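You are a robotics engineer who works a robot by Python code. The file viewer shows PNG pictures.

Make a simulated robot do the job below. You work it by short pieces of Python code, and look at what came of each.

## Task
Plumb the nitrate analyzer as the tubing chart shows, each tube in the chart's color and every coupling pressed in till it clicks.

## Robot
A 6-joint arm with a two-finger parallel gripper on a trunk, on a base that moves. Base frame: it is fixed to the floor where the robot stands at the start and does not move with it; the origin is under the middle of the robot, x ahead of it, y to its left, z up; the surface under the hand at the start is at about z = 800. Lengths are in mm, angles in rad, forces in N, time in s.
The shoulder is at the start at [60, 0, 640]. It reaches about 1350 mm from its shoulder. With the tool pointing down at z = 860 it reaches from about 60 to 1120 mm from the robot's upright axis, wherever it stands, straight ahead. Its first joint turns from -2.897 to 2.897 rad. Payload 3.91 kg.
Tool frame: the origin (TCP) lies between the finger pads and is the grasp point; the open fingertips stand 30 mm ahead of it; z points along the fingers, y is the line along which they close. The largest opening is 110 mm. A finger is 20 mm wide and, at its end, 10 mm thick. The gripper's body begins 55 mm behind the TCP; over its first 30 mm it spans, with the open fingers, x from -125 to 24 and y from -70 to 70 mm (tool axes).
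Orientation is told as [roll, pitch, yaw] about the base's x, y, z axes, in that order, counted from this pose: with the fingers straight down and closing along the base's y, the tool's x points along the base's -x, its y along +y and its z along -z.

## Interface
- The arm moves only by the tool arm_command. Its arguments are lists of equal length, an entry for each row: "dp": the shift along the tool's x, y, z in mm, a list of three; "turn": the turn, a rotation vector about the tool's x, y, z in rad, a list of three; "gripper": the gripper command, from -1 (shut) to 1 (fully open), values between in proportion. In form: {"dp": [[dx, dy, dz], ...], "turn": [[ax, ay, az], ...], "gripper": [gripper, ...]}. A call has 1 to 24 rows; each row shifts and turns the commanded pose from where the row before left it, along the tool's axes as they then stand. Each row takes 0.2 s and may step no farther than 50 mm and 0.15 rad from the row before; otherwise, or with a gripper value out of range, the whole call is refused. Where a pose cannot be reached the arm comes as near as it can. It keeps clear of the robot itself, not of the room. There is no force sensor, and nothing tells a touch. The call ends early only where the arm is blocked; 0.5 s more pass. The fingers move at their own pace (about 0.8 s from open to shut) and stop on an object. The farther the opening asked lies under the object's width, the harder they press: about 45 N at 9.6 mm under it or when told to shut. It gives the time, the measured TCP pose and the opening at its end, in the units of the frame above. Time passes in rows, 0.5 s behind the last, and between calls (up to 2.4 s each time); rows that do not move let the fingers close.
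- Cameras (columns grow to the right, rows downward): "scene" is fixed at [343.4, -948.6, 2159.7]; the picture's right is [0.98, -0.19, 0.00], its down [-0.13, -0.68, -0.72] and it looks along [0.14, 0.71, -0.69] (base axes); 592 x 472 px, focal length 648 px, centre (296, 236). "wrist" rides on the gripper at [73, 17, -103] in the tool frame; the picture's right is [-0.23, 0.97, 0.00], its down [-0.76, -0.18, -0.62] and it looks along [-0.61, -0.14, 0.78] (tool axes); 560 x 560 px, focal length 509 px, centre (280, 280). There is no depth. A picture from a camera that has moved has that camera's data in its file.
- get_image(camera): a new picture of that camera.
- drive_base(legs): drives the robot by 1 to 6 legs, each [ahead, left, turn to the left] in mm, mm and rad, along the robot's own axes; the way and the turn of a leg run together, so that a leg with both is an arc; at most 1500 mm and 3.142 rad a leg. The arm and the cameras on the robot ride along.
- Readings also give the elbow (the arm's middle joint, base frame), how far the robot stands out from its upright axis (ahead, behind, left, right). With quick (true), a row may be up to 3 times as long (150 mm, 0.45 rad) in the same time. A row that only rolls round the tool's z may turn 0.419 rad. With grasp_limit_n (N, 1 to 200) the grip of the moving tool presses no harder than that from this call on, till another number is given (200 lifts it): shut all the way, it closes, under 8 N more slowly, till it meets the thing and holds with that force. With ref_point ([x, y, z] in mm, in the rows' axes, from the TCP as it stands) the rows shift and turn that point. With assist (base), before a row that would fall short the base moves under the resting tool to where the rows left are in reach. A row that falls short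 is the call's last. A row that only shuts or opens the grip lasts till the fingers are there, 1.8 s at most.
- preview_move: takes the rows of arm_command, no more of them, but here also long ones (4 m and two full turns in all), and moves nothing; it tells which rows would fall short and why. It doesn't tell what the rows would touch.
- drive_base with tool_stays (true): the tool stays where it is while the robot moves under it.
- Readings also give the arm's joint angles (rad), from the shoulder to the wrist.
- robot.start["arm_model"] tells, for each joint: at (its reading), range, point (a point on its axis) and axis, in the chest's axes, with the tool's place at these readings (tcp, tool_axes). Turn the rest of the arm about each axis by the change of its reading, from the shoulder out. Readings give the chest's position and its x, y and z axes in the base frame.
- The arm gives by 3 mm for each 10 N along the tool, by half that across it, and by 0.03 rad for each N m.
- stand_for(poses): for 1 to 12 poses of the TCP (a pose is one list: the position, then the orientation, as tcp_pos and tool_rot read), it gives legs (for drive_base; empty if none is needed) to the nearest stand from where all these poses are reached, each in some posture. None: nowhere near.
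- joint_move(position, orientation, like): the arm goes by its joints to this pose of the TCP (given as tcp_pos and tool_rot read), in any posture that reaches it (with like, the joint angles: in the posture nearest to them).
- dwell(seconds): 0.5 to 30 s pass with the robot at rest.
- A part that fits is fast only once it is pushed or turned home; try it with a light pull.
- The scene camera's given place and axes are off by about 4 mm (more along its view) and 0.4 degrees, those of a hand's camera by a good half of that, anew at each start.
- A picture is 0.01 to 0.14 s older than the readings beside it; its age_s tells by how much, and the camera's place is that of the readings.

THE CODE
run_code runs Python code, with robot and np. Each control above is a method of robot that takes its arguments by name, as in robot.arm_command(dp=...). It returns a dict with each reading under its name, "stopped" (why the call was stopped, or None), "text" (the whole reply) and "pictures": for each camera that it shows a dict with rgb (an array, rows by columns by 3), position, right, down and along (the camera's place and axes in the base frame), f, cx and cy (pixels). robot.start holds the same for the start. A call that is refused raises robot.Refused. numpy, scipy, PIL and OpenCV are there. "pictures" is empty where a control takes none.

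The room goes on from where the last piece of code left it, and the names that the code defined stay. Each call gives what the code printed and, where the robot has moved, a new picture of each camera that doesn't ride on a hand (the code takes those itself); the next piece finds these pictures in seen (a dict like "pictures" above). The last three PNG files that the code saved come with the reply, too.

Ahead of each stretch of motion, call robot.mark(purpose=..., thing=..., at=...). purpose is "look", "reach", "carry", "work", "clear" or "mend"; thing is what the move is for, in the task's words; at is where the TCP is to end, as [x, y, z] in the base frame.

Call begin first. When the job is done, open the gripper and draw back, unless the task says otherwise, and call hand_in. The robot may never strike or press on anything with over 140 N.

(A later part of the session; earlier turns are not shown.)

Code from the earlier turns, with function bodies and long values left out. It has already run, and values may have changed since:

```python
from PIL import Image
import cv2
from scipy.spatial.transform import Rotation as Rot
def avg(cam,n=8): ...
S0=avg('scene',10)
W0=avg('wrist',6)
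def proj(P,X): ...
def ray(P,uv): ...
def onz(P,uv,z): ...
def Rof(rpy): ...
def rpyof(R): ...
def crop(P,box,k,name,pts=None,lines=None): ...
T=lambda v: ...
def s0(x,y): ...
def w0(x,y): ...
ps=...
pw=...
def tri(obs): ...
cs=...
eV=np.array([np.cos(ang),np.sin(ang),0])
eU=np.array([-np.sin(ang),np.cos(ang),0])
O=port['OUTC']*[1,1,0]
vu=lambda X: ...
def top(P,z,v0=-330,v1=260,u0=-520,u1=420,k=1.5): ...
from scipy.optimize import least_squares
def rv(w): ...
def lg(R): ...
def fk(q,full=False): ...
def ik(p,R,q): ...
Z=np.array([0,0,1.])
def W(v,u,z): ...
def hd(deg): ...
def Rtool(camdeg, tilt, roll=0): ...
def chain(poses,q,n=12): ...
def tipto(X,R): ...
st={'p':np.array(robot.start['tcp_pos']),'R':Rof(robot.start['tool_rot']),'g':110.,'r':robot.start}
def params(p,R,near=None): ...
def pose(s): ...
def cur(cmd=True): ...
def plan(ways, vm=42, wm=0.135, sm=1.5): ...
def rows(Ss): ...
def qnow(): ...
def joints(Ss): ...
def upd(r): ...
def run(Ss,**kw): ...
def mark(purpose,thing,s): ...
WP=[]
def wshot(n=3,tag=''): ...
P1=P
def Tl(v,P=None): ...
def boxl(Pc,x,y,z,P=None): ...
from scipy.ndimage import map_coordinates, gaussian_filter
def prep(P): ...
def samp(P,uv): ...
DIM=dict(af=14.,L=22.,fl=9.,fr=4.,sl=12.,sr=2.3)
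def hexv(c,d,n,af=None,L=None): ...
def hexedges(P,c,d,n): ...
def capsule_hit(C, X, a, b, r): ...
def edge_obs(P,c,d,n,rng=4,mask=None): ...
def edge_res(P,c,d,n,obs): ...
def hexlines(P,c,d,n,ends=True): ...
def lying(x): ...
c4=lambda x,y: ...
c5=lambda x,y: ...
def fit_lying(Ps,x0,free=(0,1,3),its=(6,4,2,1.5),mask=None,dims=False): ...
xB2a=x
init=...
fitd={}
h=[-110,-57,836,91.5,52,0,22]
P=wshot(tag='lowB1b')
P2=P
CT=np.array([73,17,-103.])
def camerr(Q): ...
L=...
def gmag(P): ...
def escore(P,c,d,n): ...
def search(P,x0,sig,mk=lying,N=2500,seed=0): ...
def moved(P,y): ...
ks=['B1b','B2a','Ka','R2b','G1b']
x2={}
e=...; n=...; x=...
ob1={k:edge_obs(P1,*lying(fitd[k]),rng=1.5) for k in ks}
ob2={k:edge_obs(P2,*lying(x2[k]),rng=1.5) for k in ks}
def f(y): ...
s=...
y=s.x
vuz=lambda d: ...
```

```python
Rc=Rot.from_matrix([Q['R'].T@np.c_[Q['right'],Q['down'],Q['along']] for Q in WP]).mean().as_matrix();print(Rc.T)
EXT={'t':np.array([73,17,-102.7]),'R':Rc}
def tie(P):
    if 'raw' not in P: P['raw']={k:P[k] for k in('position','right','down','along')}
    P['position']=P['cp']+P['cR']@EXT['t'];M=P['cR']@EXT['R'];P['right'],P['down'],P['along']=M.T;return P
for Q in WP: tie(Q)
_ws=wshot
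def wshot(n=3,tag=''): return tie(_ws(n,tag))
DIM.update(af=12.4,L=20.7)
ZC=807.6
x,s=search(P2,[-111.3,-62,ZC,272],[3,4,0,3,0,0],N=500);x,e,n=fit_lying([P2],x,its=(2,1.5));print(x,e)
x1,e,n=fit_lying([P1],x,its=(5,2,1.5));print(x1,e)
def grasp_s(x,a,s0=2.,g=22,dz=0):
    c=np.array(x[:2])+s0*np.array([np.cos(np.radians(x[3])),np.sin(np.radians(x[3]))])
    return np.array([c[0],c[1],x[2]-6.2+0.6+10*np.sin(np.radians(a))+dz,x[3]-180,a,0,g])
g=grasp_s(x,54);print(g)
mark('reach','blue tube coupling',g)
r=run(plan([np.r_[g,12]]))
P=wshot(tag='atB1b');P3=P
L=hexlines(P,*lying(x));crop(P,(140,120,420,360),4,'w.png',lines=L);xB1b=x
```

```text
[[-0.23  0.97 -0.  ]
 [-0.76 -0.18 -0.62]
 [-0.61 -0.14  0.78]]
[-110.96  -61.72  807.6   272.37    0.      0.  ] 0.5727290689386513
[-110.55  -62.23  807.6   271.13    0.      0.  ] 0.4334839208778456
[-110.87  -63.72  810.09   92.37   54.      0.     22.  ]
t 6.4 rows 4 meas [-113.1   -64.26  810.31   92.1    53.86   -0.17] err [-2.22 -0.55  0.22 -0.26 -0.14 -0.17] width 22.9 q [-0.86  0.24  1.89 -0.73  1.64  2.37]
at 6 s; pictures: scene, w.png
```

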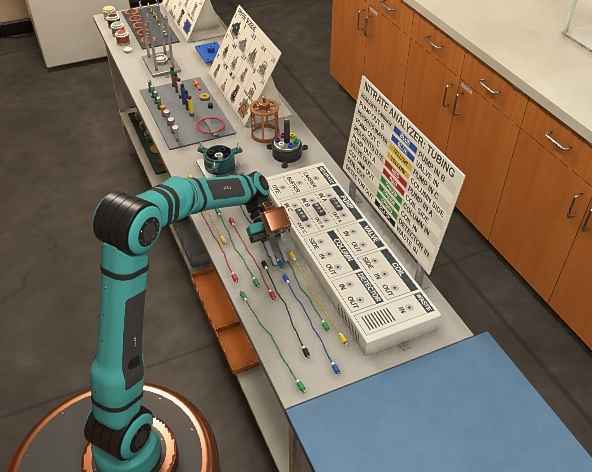

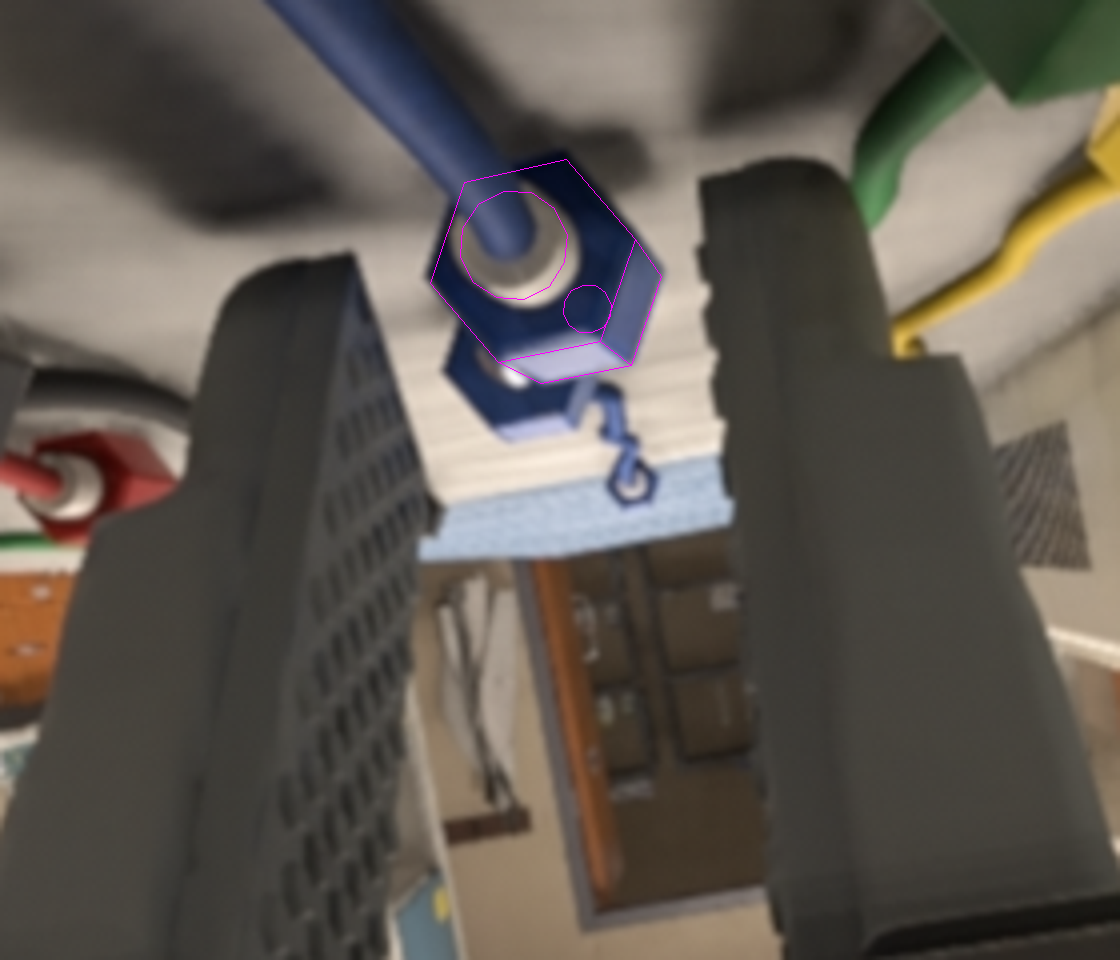

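```python
g2=g.copy();g2[2]-=1.2;g3=g2.copy();g3[6]=0
r=run(np.array([g2,g3,g3]))
P=wshot(tag='holdB1b');P4=P
xx,s=search(P,xB1b,[1,2,2,2,4,32],N=2500);xx,e,n=fit_lying([P],xx,free=(0,1,2,3,4,5),its=(2,1.5));print(xx,e,n)
L=hexlines(P,*lying(xx));crop(P,(180,130,380,300),6,'w.png',lines=L);
```

```text
t 7.2 rows 3 meas [-111.24  -63.85  809.28   92.17   53.8    -0.14] err [-0.37 -0.13  0.39 -0.2  -0.2  -0.14] width 13.3 q [-0.86  0.24  1.89 -0.73  1.64  2.37]
[-111.76  -57.43  807.15  269.18   -1.36    0.13] 0.36826360479971415 70
at 7 s; pictures: scene, w.png
```

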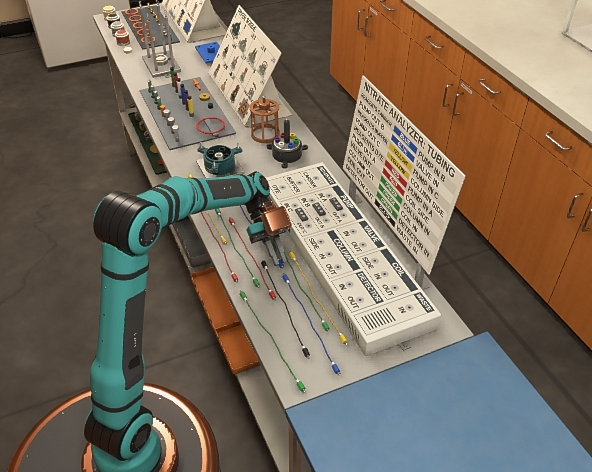

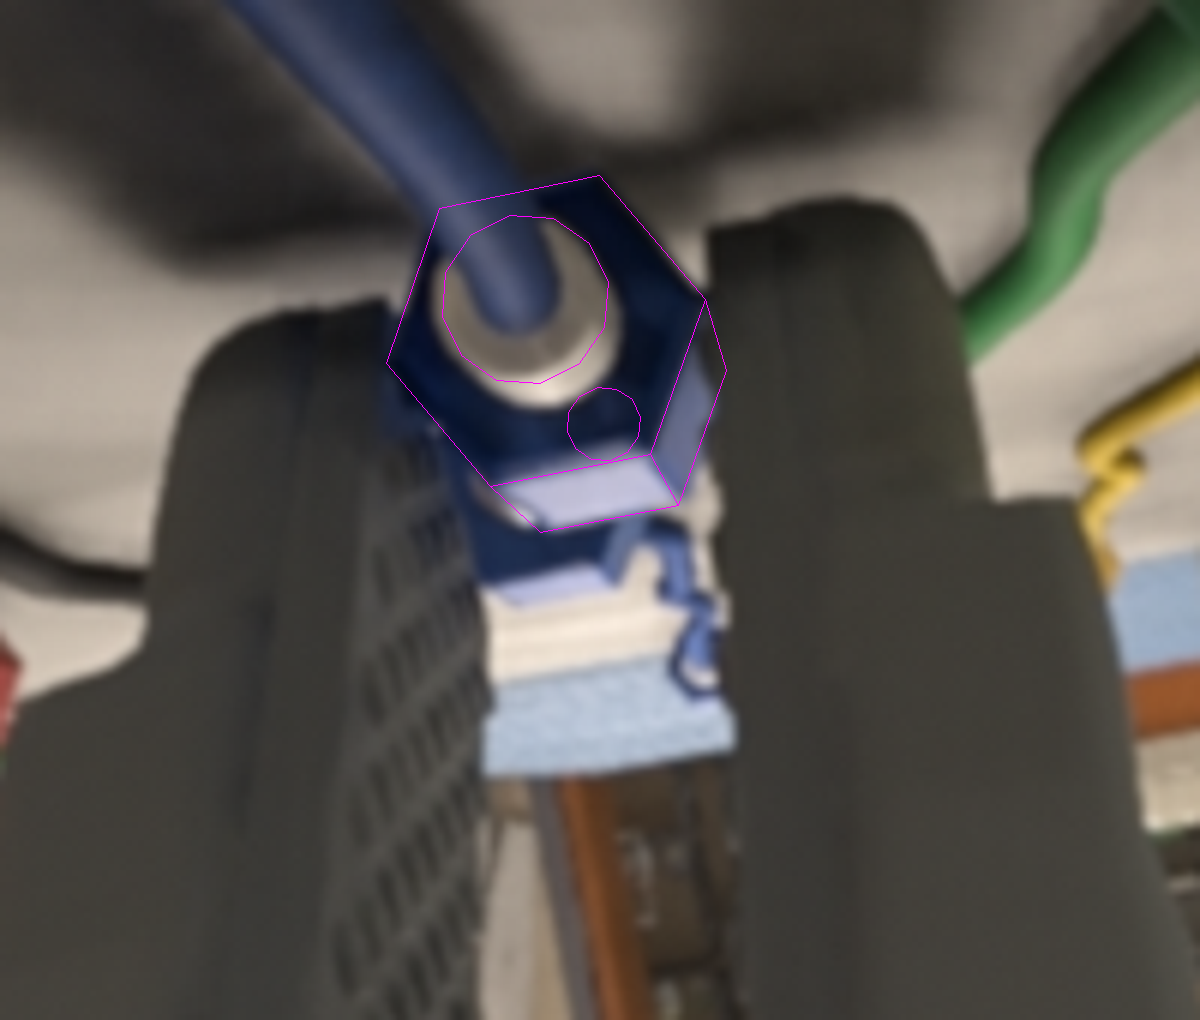

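```python
DES={'CARRIER':(116,195),'BUFFER':(58,195),'DYE':(0,195),'INA':(116,100),'INB':(58,100),'INC':(0,100),'OUTA':(116,0),'OUTB':(58,0),'OUTC':(0,0),'VIN':(109,-75),'VOUT':(109,-135),'CSIDE':(4,-75),'CIN':(4,-130),'COUT':(4,-185),'KSIDE':(109,-205),'KIN':(109,-260),'KOUT':(109,-315),'DIN':(4,-255),'DOUT':(4,-315),'WASTE':(109,-390)}
def portW(k,A=None):
    A=AN if A is None else A
    v,u=DES[k];c,s=np.cos(np.radians(A[3])),np.sin(np.radians(A[3]));return W(A[0]+c*v-s*u,A[1]+s*v+c*u,A[2])
s=least_squares(lambda A:np.concatenate([proj(W0,portW(k,A))-w0(*pw[k]) for k in pw]),[0,0,861,0]);AN=s.x;print(AN,np.abs(s.fun).max())
def boxpts(x,y,z,d=7):
    g=[np.linspace(a,b,max(2,int(abs(b-a)/d)+1)) for a,b in(x,y,z)];G=np.stack(np.meshgrid(*g,indexing='ij'),-1)
    m=np.zeros(G.shape[:3],bool);m[[0,-1]]=1;m[:,[0,-1]]=1;m[:,:,[0,-1]]=1;return G[m]
HAND={'copper':boxpts((-125,-92),(-32,32),(-60,-112)),'brk':boxpts((-110,-30),(-12,12),(-112,-150)),'palm':boxpts((-24,24),(-56,56),(-55,-110)),'mot':boxpts((-42,-24),(-20,20),(-72,-110)),'flange':boxpts((-33,33),(-33,33),(-110,-170),11),'wrist':boxpts((-48,48),(-48,48),(-165,-250),16),
 'cam':np.array([73,17,-103])+boxpts((-20,20),(-20,20),(0,-24))@Rc.T}
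def fingers(g):
    w=max(g,13)/2
    return np.vstack([boxpts((-10,10),(s*w,s*(w+10)),(30,8),5) for s in(1,-1)]+[boxpts((-10,10),(s*w,s*(w+15)),(8,-55),6) for s in(1,-1)])
def sdbox(X,lo,hi):
    lo=np.array(lo,float);hi=np.array(hi,float);q=np.abs(X-(lo+hi)/2)-(hi-lo)/2
    return np.linalg.norm(np.maximum(q,0),axis=1)+np.minimum(q.max(1),0)
def toV(X): return np.c_[(X-O)@eV,(X-O)@eU,X[:,2]]
EXTRA={}
def obstacles():
    a,b,z=AN[:3]
    o={'table':([-284,-1200,700],[255,1500,801.4]),'analyzer':([a-45,b-444,800],[a+168,b+260,z]),'chart':([205,-335,800],[300,190,1280]),'distr':([65,370,800],[185,500,960]),'housing':([-185,378,800],[-50,520,900])}
    for i in range(3):o['blk%d'%i]=([a+58*i-13,b+19,z],[a+58*i+13,b+81,z+12])
    o.update(EXTRA);return o
def clear(Ss,skip=(),show=30,ret=False):
    best={};ob=obstacles()
    for i,s in enumerate(np.atleast_2d(Ss)):
        p,R=pose(s)
        for hn,H in list(HAND.items())+[('fing',fingers(s[6]))]:
            X=toV(p+H@R.T)
            for on,(lo,hi) in ob.items():
                d=sdbox(X,lo,hi).min()
                if d<best.get((hn,on),(1e9,))[0]:best[(hn,on)]=(round(float(d),1),i)
    out=sorted((v[0],k[0],k[1],v[1]) for k,v in best.items() if v[0]<show and k not in skip)
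    if ret:return out
    print('clear:',out[:10])
def inhand(x,P=None):
    c,d,n=lying(x);p,R=(st['cp'],st['cR']) if P is None else (P['cp'],P['cR']);return R.T@(c-p),R.T@d,R.T@n
IH=inhand([-110.96,-61.72,807.6,272.37]);print(IH)
def seat_s(X,cam,h,IH,g=0,lean=0):
    # pose with the coupling upright and its shoulder h above the port X
    c,d,n=IH;th=np.degrees(np.arctan2(-d[0],d[2]));R=Rtool(cam,-th+lean)
    p=X+Z*h-R@(c+d*DIM['L']/2);t=p+30*R[:,2]
    return np.array([*vu(t),t[2],cam,-th+lean,0,g])
for cam in(45,40,36,33):
    s_=seat_s(portW('INB'),cam,0,IH);print(s_,chain([pose([-50,10,935,70,5,0]),pose(s_)],qnow())[-1]);clear(s_,show=15)
h=seat_s(portW('INB'),38,35,IH)
Ss=plan([[-111,-62,845,92,52,0,0,25],[-50,10,930,72,5,0,0],h]);print(len(Ss),joints(Ss)[-1]);clear(Ss)
```

```text
[  4.44  -2.15 863.87  -0.33] 0.40678390608343307
(array([ 2.22, -0.  , 29.14]), array([-0.59,  0.  ,  0.81]), array([-0.81,  0.  , -0.59]))
[ 62.11  96.59 872.22  45.   -36.     0.     0.  ] [-0.64  0.19  1.75  0.36  0.64  2.54]
clear: [(-1.9, 'fing', 'blk1', 0), (2.5, 'fing', 'analyzer', 0), (7.7, 'copper', 'analyzer', 0)]
[ 62.03  96.67 872.22  40.   -36.     0.     0.  ] [-0.66  0.18  1.75  0.27  0.61  2.7 ]
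clear: [(-2.1, 'fing', 'blk1', 0), (2.5, 'fing', 'analyzer', 0), (7.7, 'copper', 'analyzer', 0)]
[ 61.98  96.75 872.22  36.   -36.     0.     0.  ] [-0.67  0.18  1.76  0.19  0.59  2.84]
clear: [(-2.1, 'fing', 'blk1', 0), (2.5, 'fing', 'analyzer', 0), (8.4, 'copper', 'analyzer', 0)]
[ 61.94  96.8  872.22  33.   -36.     0.     0.  ] [-0.68  0.18  1.76  0.13  0.58  2.94]
clear: [(-2.0, 'fing', 'blk1', 0), (2.5, 'fing', 'analyzer', 0), (12.0, 'copper', 'analyzer', 0)]
17 [-0.67  0.17  1.71  0.21  0.66  2.79]
clear: [(7.1, 'fing', 'table', 0), (11.4, 'cam', 'table', 0), (17.3, 'palm', 'analyzer', 0), (24.0, 'cam', 'analyzer', 2), (25.5, 'fing', 'blk1', 16)]
at 7 s; pictures: none, as the robot has not moved
```

```python
def wbox(Pc,lo,hi):
    c=np.array([W(a,b,d) for a in(lo[0],hi[0]) for b in(lo[1],hi[1]) for d in(lo[2],hi[2])]);uv=proj(Pc,c)
    return [(uv[i],uv[j]) for i in range(8) for j in range(i) if bin(i^j).count('1')==1]
# scene camera correction from the port pattern and the couplings
known={'B1b':[-111,-61.7],'B2a':[-120,-119],'Ka':[-155,-44],'R2b':[-179,-161.3],'G1b':[-202.6,-99.3]}
def fS(y):
    Q=moved(S0,y);return np.concatenate([proj(Q,portW(k))-s0(*ps[k]) for k in ps]+[proj(Q,W(*v,ZC))-s0(*cs[k]) for k,v in known.items()]+[y[:3]*.03,y[3:]*.3])
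s=least_squares(fS,np.zeros(6));YS=s.x;print(YS,np.abs(s.fun).max(),s.fun[40:50])
S0c=moved(S0,YS)
def sshot(n=4): return moved(avg('scene',n),YS)
for k,v in cs.items(): print(k,vu(onz(S0c,s0(*v),ZC)),end='; ')
L=[]
for i in range(3):L+=wbox(W0,[AN[0]+58*i-12,AN[1]+22,AN[2]],[AN[0]+58*i+12,AN[1]+78,AN[2]+8])
a=crop(W0,(360,170,520,330),6,'w.png',lines=L);b=crop(W0,(360,170,520,330),6,'w.png');Image.fromarray(np.hstack([a,b])).save('w.png')
L=[]
for i in range(3):L+=wbox(S0c,[AN[0]+58*i-12,AN[1]+22,AN[2]],[AN[0]+58*i+12,AN[1]+78,AN[2]+8])
a=crop(S0c,(285,185,350,235),12,'s.png',lines=L);b=crop(S0c,(285,185,350,235),12,'s.png');Image.fromarray(np.hstack([a,b])).save('s.png')
```

```text
[-7.95 -1.9  -5.6   0.07 -0.22 -0.32] 0.6226590710338087 [ 0.36  0.38  0.23  0.04  0.31  0.62 -0.08 -0.22 -0.37 -0.25]
Y1a [-224.95  432.11]; Y1b [-227.69  100.86]; R1a [-248.08  275.2 ]; R1b [-250.38  -57.13]; G1a [-200.07  232.81]; G1b [-201.98 -100.49]; R2a [-176.33  169.9 ]; R2b [-179.09 -162.03]; B1a [-127.71  271.04]; B1b [-111.3   -59.77]; G2a [-83.36  12.97]; G2b [ -92.37 -317.82]; Y2a [-65.75 -42.64]; Y2b [ -69.69 -376.09]; Ka [-154.85  -41.21]; Kb [-175.3  -375.24]; B2a [-120.49 -118.48]; B2b [-128.4  -450.06]; G3a [-252.46 -129.27]; G3b [-228.21 -459.45];
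at 7 s; pictures: w.png, s.png
```

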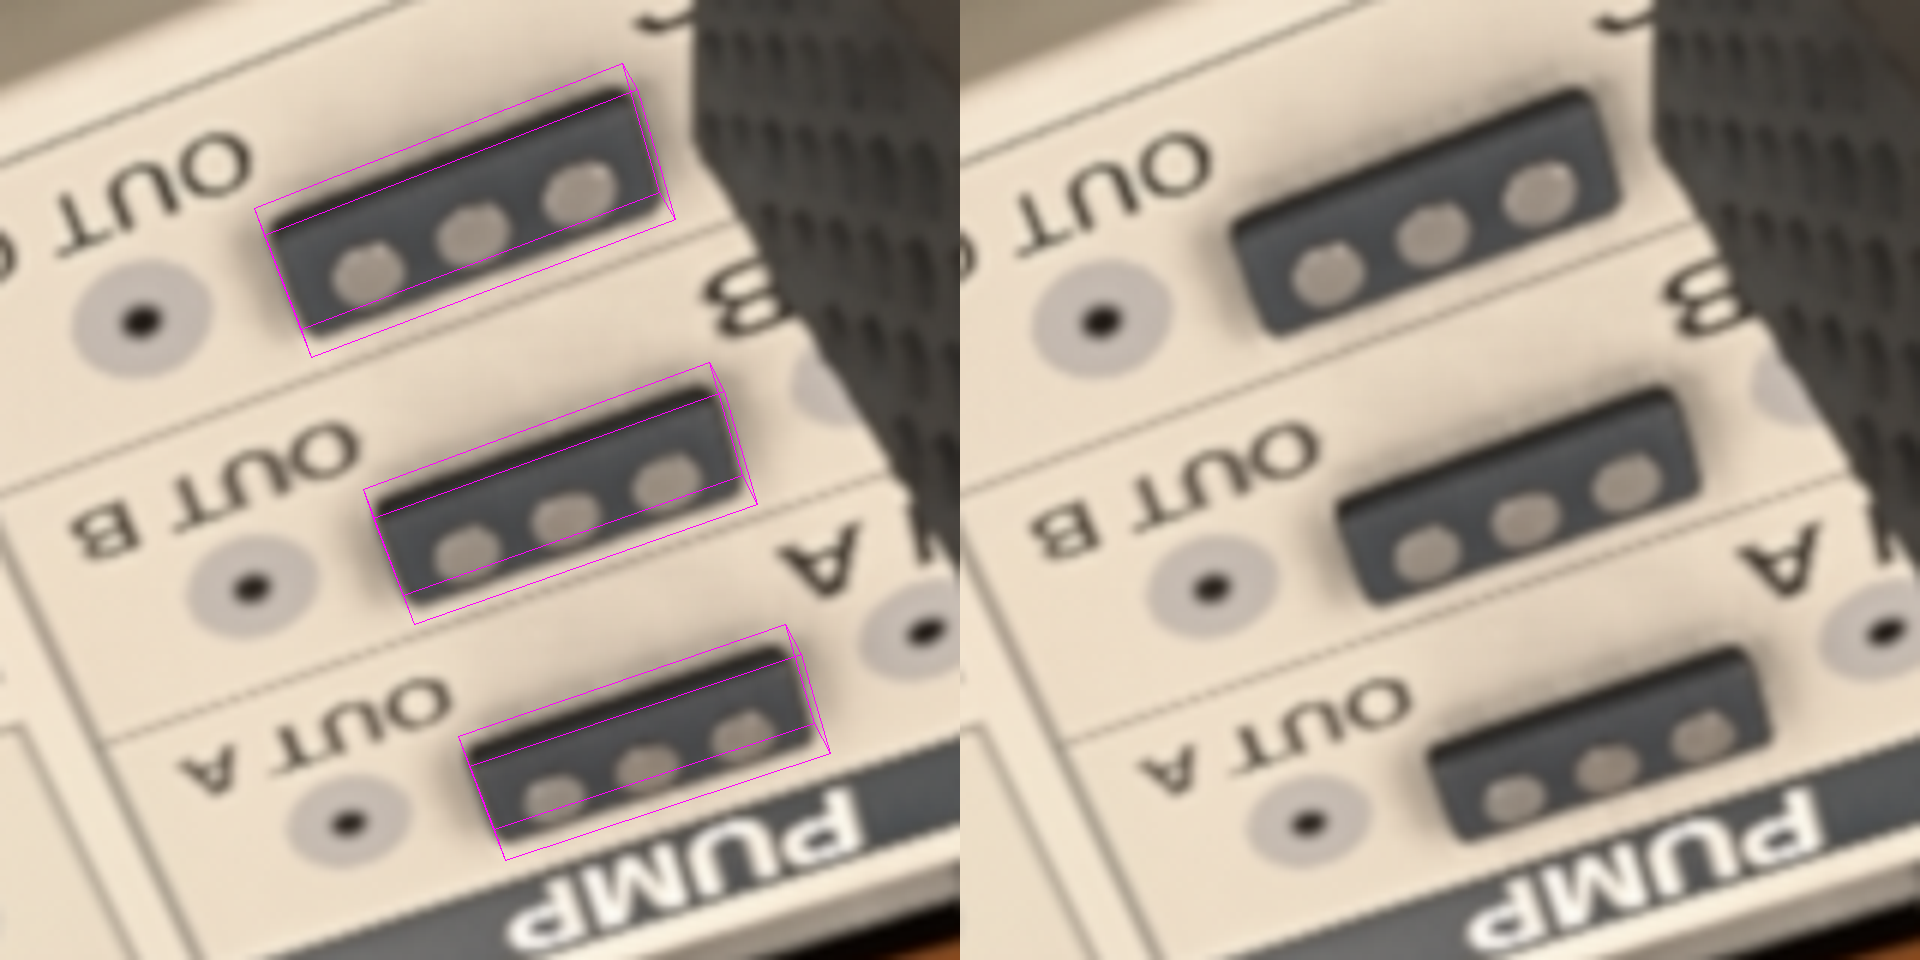

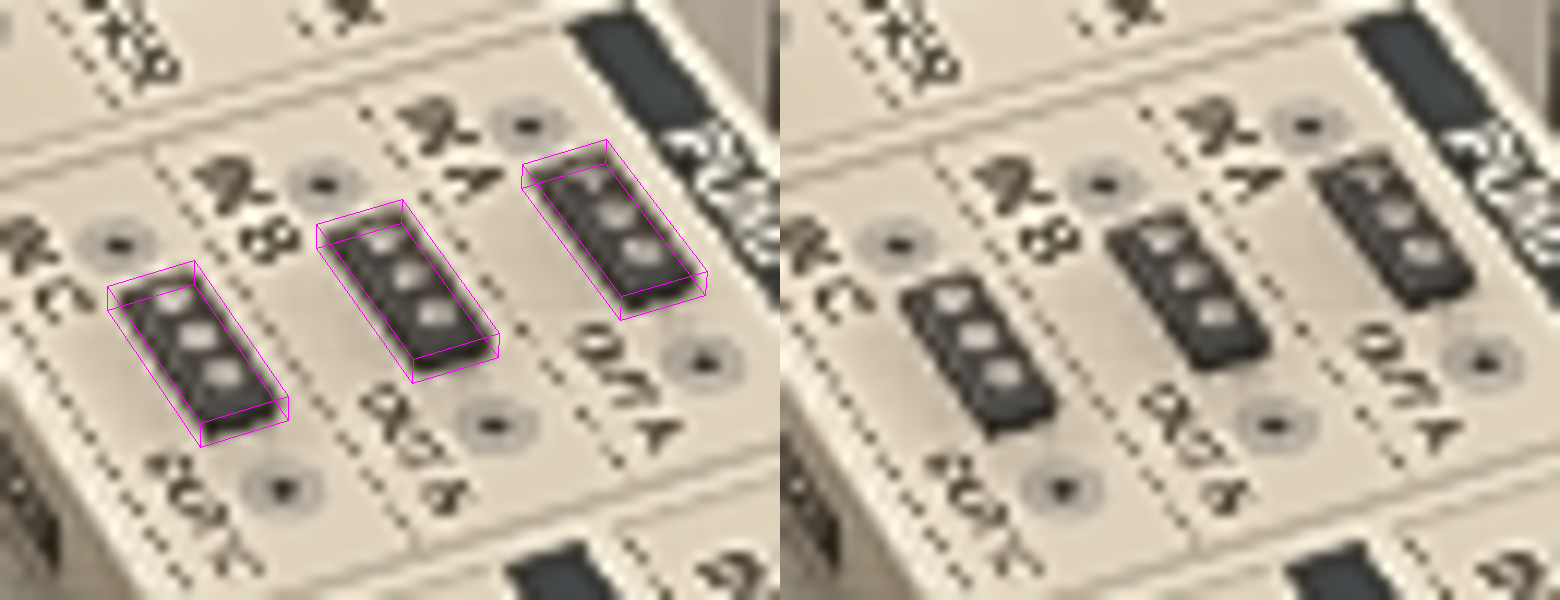

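```python
def obstacles():
    a,b,z=AN[:3]
    o={'table':([-284,-1200,700],[255,1500,801.4]),'analyzer':([a-45,b-444,800],[a+168,b+260,z]),'chart':([205,-335,800],[300,190,1280]),'distr':([70,370,800],[190,500,960]),'housing':([-180,380,800],[-45,520,900])}
    for i in range(3):o['blk%d'%i]=([a+58*i-10,b+23,z],[a+58*i+10,b+77,z+8])
    o.update(EXTRA);return o
clear(seat_s(portW('INB'),38,0,IH,g=20),show=15)
mark('carry','blue tube coupling to PUMP IN B',h)
r=run(Ss)
P=wshot(tag='hovINB');P5=P;S=sshot()
def held(IH,P=None):
    p,R=(st['cp'],st['cR']) if P is None else (P['cp'],P['cR']);return p+R@IH[0],R@IH[1],R@IH[2]
def ring(P,X,r):
    q=proj(P,[X+r*hd(a) for a in np.linspace(0,360,25)]);return list(zip(q[:-1],q[1:]))
L=hexlines(P,*held(IH))
for k in DES:
    if (portW(k)-P['position'])@P['along']>30: L+=ring(P,portW(k),11)
crop(P,(0,0,560,560),2,'w.png',lines=L);crop(S,(200,110,380,300),6,'s.png',pts=proj(S,[Tl([73,17,-103])]));
```

```text
clear: [(-0.9, 'fing', 'blk1', 0), (2.5, 'fing', 'analyzer', 0), (7.7, 'copper', 'analyzer', 0)]
t 11.0 rows 17 meas [ 59.22  93.99 907.28  38.01 -36.15  -0.  ] err [-2.78 -2.72  0.05  0.01 -0.15 -0.  ] width 13.3 q [-0.66  0.16  1.71  0.22  0.66  2.78]
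at 11 s; pictures: scene, w.png, s.png
```

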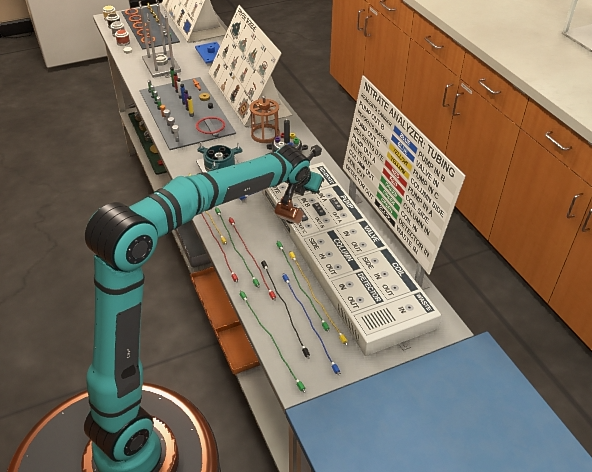

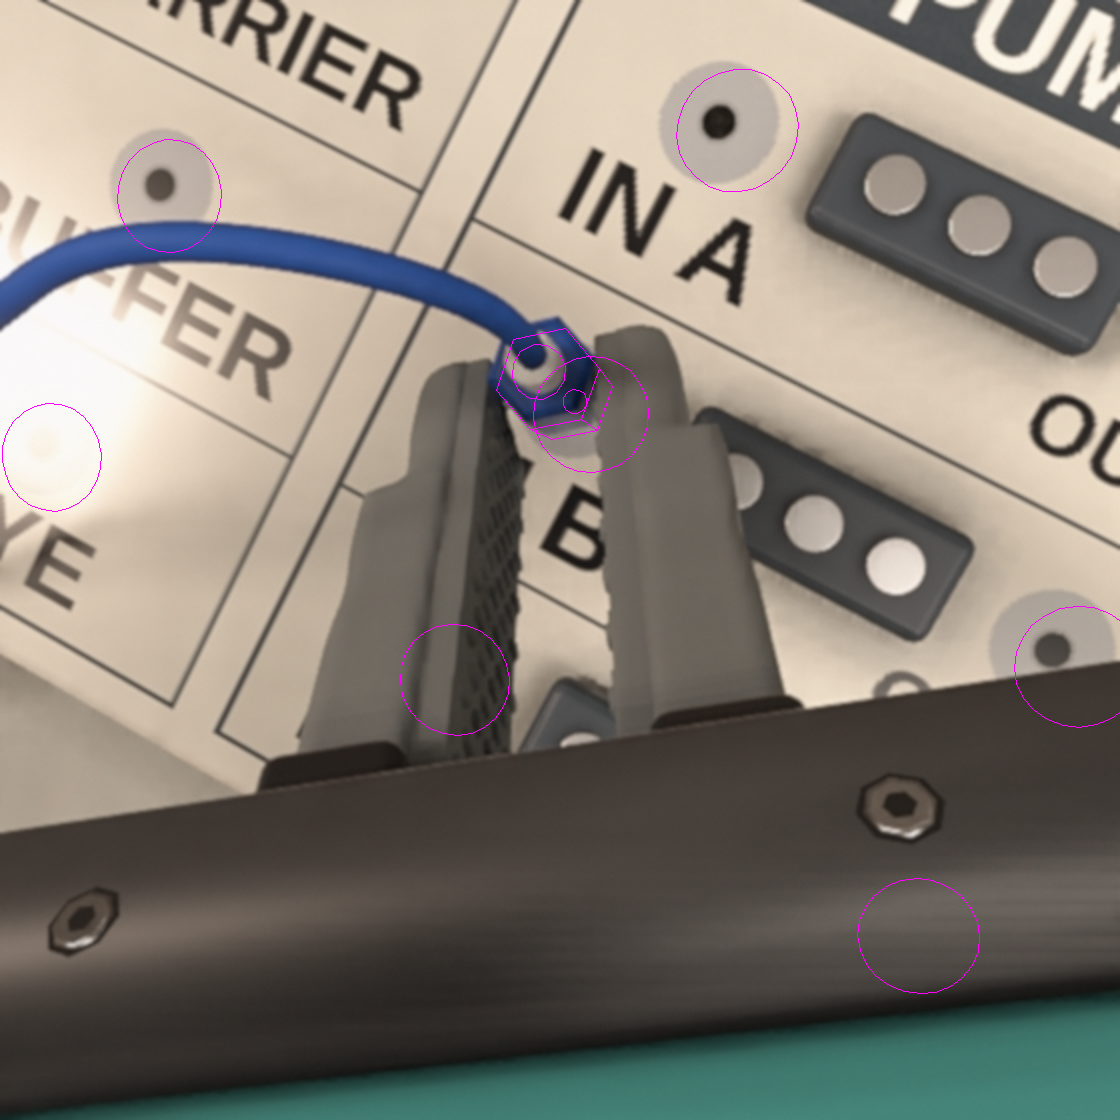

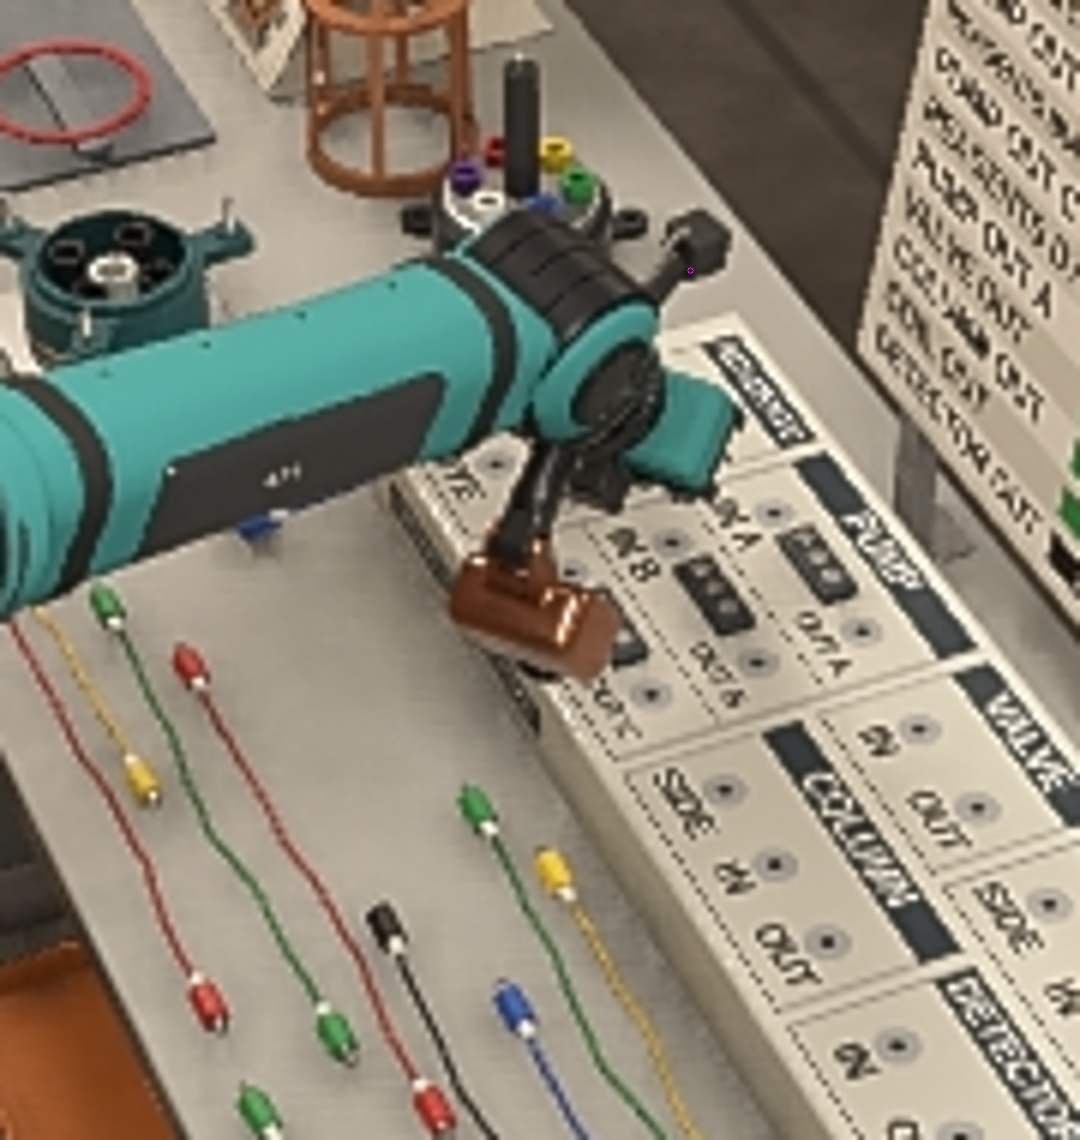

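```python
HAND['cam']=np.array([73,17,-103])+boxpts((-12,12),(-12,12),(0,-26),5)@Rc.T
def hand_mask(P,uv):
    # True where the hand itself hides the scene
    if 'hm' not in P:
        m=np.zeros(P['rgb'].shape[:2],np.uint8);w=P.get('w',110)/2
        for s in(1,-1):
            for b in(boxpts((-10,10),(s*w,s*(w+11.5)),(30,5),50),boxpts((-10,10),(s*w,s*(w+17)),(9,-55),50)):
                q=proj(P,P['cp']+b@P['cR'].T);cv2.fillConvexPoly(m,cv2.convexHull(q.astype(np.int32)),1)
        cv2.fillConvexPoly(m,np.array([[0,413],[560,330],[560,560],[0,560]]),1);P['hm']=m
    q=np.rint(uv).astype(int);out=(q<1).any(-1)|(q>557).any(-1);q=np.clip(q,0,559);return out|(P['hm'][q[...,1],q[...,0]]>0)
def find_port(P,X,rng=7):
    g=np.arange(-rng-6,rng+6.01,.25);G=X+g[:,None,None]*eV+g[None,:,None]*eU
    if (X-P['position'])@P['along']<40: return None
    uv=proj(P,G);c=len(g)//2
    if hand_mask(P,uv[c-14:c+15:7,c-14:c+15:7]).any(): return None
    im=samp(P,uv).mean(-1).astype(np.float32);t=np.arange(-5.5,5.51,.25);rr=np.hypot(*np.meshgrid(t,t));tm=gaussian_filter((rr>2.9).astype(np.float32),2)
    cc=cv2.matchTemplate(im,tm,cv2.TM_CCOEFF_NORMED);_,mx,_,(j,i)=cv2.minMaxLoc(cc)
    if mx<.9 or not(0<i<cc.shape[0]-1 and 0<j<cc.shape[1]-1): return None
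    di=.5*(cc[i-1,j]-cc[i+1,j])/(cc[i-1,j]-2*cc[i,j]+cc[i+1,j]);dj=.5*(cc[i,j-1]-cc[i,j+1])/(cc[i,j-1]-2*cc[i,j]+cc[i,j+1])
    return proj(P,X+(g[0]+5.5+(i+di)*.25)*eV+(g[0]+5.5+(j+dj)*.25)*eU)
USED=set()
def find_ports(P,A=None):
    P['ports']={k:v for k in DES if k not in USED for v in [find_port(P,portW(k,A))] if v is not None};return P['ports']
def pnp(P,A0=None,sig=(5,5,3,.5)):
    A0=np.array(AN if A0 is None else A0);o=P['ports']
    s=least_squares(lambda A:np.concatenate([(proj(P,portW(k,A))-o[k])/.3 for k in o]+[(A-A0)/np.array(sig)]),A0,loss='soft_l1');return s.x,s.fun[:-4]*.3
print(find_ports(W0).keys(),pnp(W0))
print(find_ports(P5),pnp(P5))
for k,v in P5['ports'].items(): print(k,vuz(onz(P5,v,AN[2])-portW(k)))
a=crop(P5,(230,140,330,240),9,'w.png',lines=hexlines(P5,*held(IH)));b=crop(P5,(230,140,330,240),9,'w.png');Image.fromarray(np.hstack([a,b])).save('w.png')
```

```text
dict_keys(['INA', 'OUTA', 'OUTB', 'OUTC', 'VIN', 'VOUT', 'CSIDE', 'CIN', 'COUT', 'KSIDE', 'KIN', 'DIN', 'DOUT']) (array([  4.21,  -2.24, 863.7 ,  -0.31]), array([ 0.32,  0.12,  0.12,  0.13, -0.06,  0.07, -0.24, -0.02,  0.04,  0.12,  0.05,  0.03, -0.23,  0.01, -0.2 , -0.02, -0.11, -0.06,  0.07, -0.01,
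        0.11, -0.11,  0.03, -0.12,  0.17, -0.17]))
{'BUFFER': array([79.73, 91.73]), 'INA': array([358.98,  60.63])} (array([  4.82,   2.59, 861.13,  -0.64]), array([-0.01,  0.02,  0.02, -0.02]))
BUFFER [1.32 2.68 0.  ]
INA [-0.    3.71  0.  ]
at 11 s; pictures: w.png
```

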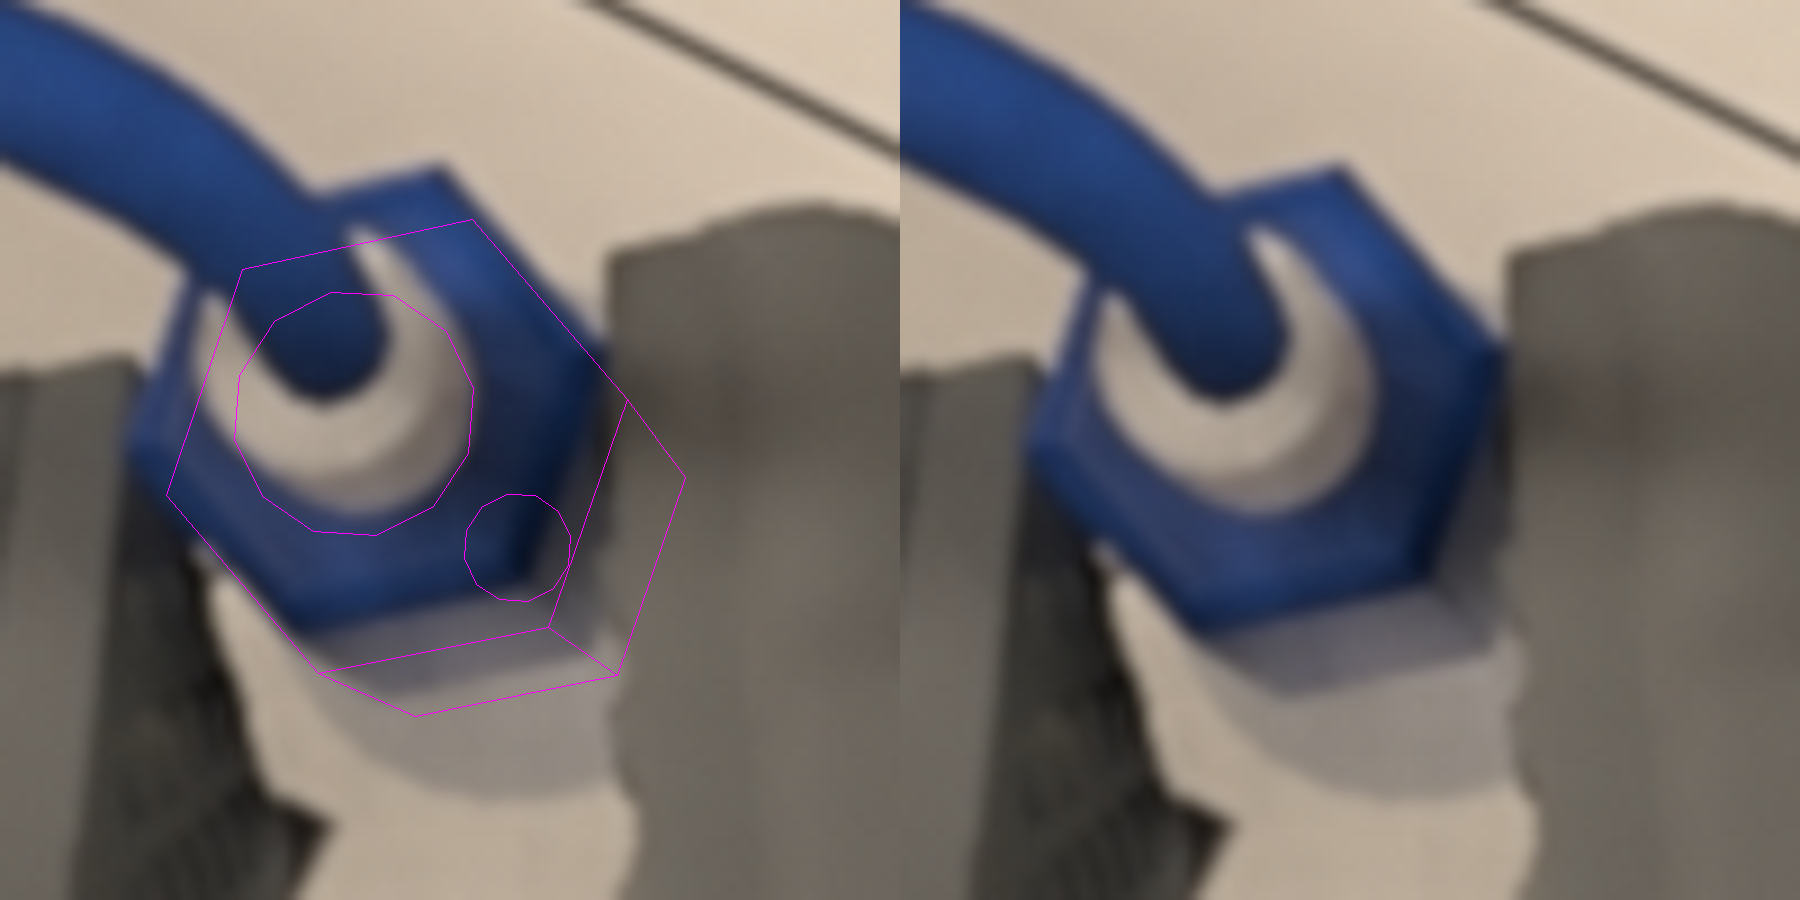

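```python
def ih_of(y):
    # x,y,z,theta,yaw,roll in the tool frame
    th=np.radians(y[3]);d=np.array([-np.sin(th),0,np.cos(th)]);n=np.array([-np.cos(th),0,-np.sin(th)])
    d=rv(n*np.radians(y[4]))@d;return np.array(y[:3],float),d,rv(d*np.radians(y[5]))@n
def ih_par(IH):
    c,d,n=IH;th=np.degrees(np.arctan2(-d[0],d[2]));_,d0,n0=ih_of([0,0,0,th,0,0])
    return np.r_[c,th,0,np.degrees(np.arctan2(np.cross(n0,n)@d0,n0@n))]
def fmask(P):
    def m(X,uv):
        # points hidden behind a finger
        Xt=(X-P['cp'])@P['cR'];C=EXT['t'];w=P['w']/2+.3;bad=np.zeros(len(X),bool)
        for t in np.linspace(0.0,.3,30):
            q=Xt+(C-Xt)*t;bad|=(np.abs(q[:,0])<9.8)&(q[:,2]<30)&(np.abs(q[:,1]-YC)>w)
        return bad
    return m
YC=-0.5
def fit_held(P,y0,sig=(1.5,.6,1.5,3,.7,20),srch=(2,1,2,4,1,31),show=True):
    y0=np.array(y0,float);mk=lambda y:held(ih_of(y),P)
    y,sc=search(P,y0,srch,mk=mk,N=2000) if srch is not None else (y0.copy(),0)
    for rng in(2.5,2,1.5):
        ob=edge_obs(P,*mk(y),rng=rng,mask=fmask(P))
        s=least_squares(lambda v:np.r_[edge_res(P,*mk(v),ob)/.5,(v-y0)/np.array(sig)*2],y,loss='soft_l1');y=s.x
    if show:
        print('held',y,'rms',np.sqrt(np.mean(s.fun[:-6]**2))*.5,len(ob),'score',sc)
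    return y
def circ_obs(P,X,r,sign,rng=2.5,n=36):
    a=np.linspace(0,360,n,endpoint=False);dirs=np.array([hd(t) for t in a]);ss=np.arange(-rng,rng+.01,.1)
    uv=proj(P,X+dirs[:,None]*(r+ss)[None,:,None]);bad=hand_mask(P,uv).any(1);im=samp(P,uv);out=[]
    for i in range(n):
        if bad[i]: continue
        pr=im[i];g=np.gradient(gaussian_filter(pr.mean(1),1.5))*10*sign;k=np.argmax(g)
        if k<3 or k>len(ss)-4 or g[k]<5: continue
        o=pr[min(k+10,len(ss)-1)];inn=pr[max(k-10,0)]
        if np.ptp(o)>.3*o.max() or (np.ptp(inn)>.35*inn.max()+10): continue
        if r>6 and (inn.mean()<.62*o.mean() or o.mean()<100): continue
        wg=np.clip(g-.6*g[k],0,None)*(np.abs(ss-ss[k])<.8)
        out.append(proj(P,X+dirs[i]*(r+wg@ss/wg.sum())))
    return np.array(out).reshape(-1,2)
RR=11.;RH=3.
def fit_panel(P,A0=None,sig=(4,4,1.5,.3),block=None,rng0=7):
    A0=np.array(AN if A0 is None else A0,float);P['ports']={k:v for k in DES if k not in USED for v in [find_port(P,portW(k,A0),rng0)] if v is not None}
    A=pnp(P,A0,sig)[0] if P['ports'] else A0.copy()
    for rng in(2.5,1.8):
        ob={}
        for k in DES:
            X=portW(k,A)
            if (X-P['position'])@P['along']<40 or k in USED: continue
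            q=proj(P,X)
            if (q<-20).any() or (q>580).any(): continue
            o=circ_obs(P,X,RR,1,rng)
            if block is not None and len(o): o=o[~block(o)]
            if len(o)>=4: ob[k]=o
        def f(A): return np.concatenate([(np.linalg.norm(onz(P,o,A[2])-portW(k,A),axis=1)-RR)/.3 for k,o in ob.items()]+[(proj(P,portW(k,A))-v)/.25 for k,v in P['ports'].items()]+[(A-A0)/np.array(sig)])
        s=least_squares(f,A,loss='cauchy');A=s.x
    P['rings']=ob;P['A']=A
    print('panel',A,'holes',list(P['ports']),'rings',{k:(len(o),round(float(np.median(np.linalg.norm(onz(P,o,A[2])-portW(k,A),axis=1))),2)) for k,o in ob.items()})
    return A
def hexblock(P,IH):
    hull=cv2.convexHull(proj(P,np.vstack(hexv(*held(IH,P)))).astype(np.float32))
    return lambda o:np.array([cv2.pointPolygonTest(hull,(float(a),float(b)),True)>-3 for a,b in o])
def show_ins(P,IH,A,box=(150,90,400,290),k=6,name='w.png'):
    L=hexlines(P,*held(IH,P));pts=[]
    for kk in DES:
        if (portW(kk,A)-P['position'])@P['along']>30: L+=ring(P,portW(kk,A),RR)+ring(P,portW(kk,A),RH)
    for o in P.get('rings',{}).values(): pts+=list(o)
    crop(P,box,k,name,lines=L,pts=pts)
y=fit_held(P5,ih_par(IH));IH5=ih_of(y)
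y4=fit_held(P4,ih_par(IH))
A=fit_panel(P5,sig=(5,5,4,.5),block=hexblock(P5,IH5))
show_ins(P5,IH5,A,box=(40,10,560,380),k=3);show_ins(P5,IH5,A,box=(220,140,340,250),k=9,name='w1.png')
```

```text
held [ 6.01 -0.08 24.62 36.86 -1.11 -0.24] rms 0.2784021225712364 60 score 4.092235425015276
held [ 5.08 -0.36 25.96 37.31 -1.6   1.56] rms 0.40639067165357967 58 score 4.115947302479917
panel [  5.03   2.54 860.84  -0.57] holes ['BUFFER', 'INA'] rings {'BUFFER': (26, 11.04), 'INA': (36, 11.11), 'INB': (6, 11.05), 'OUTB': (18, 11.09)}
at 11 s; pictures: w.png, w1.png
```

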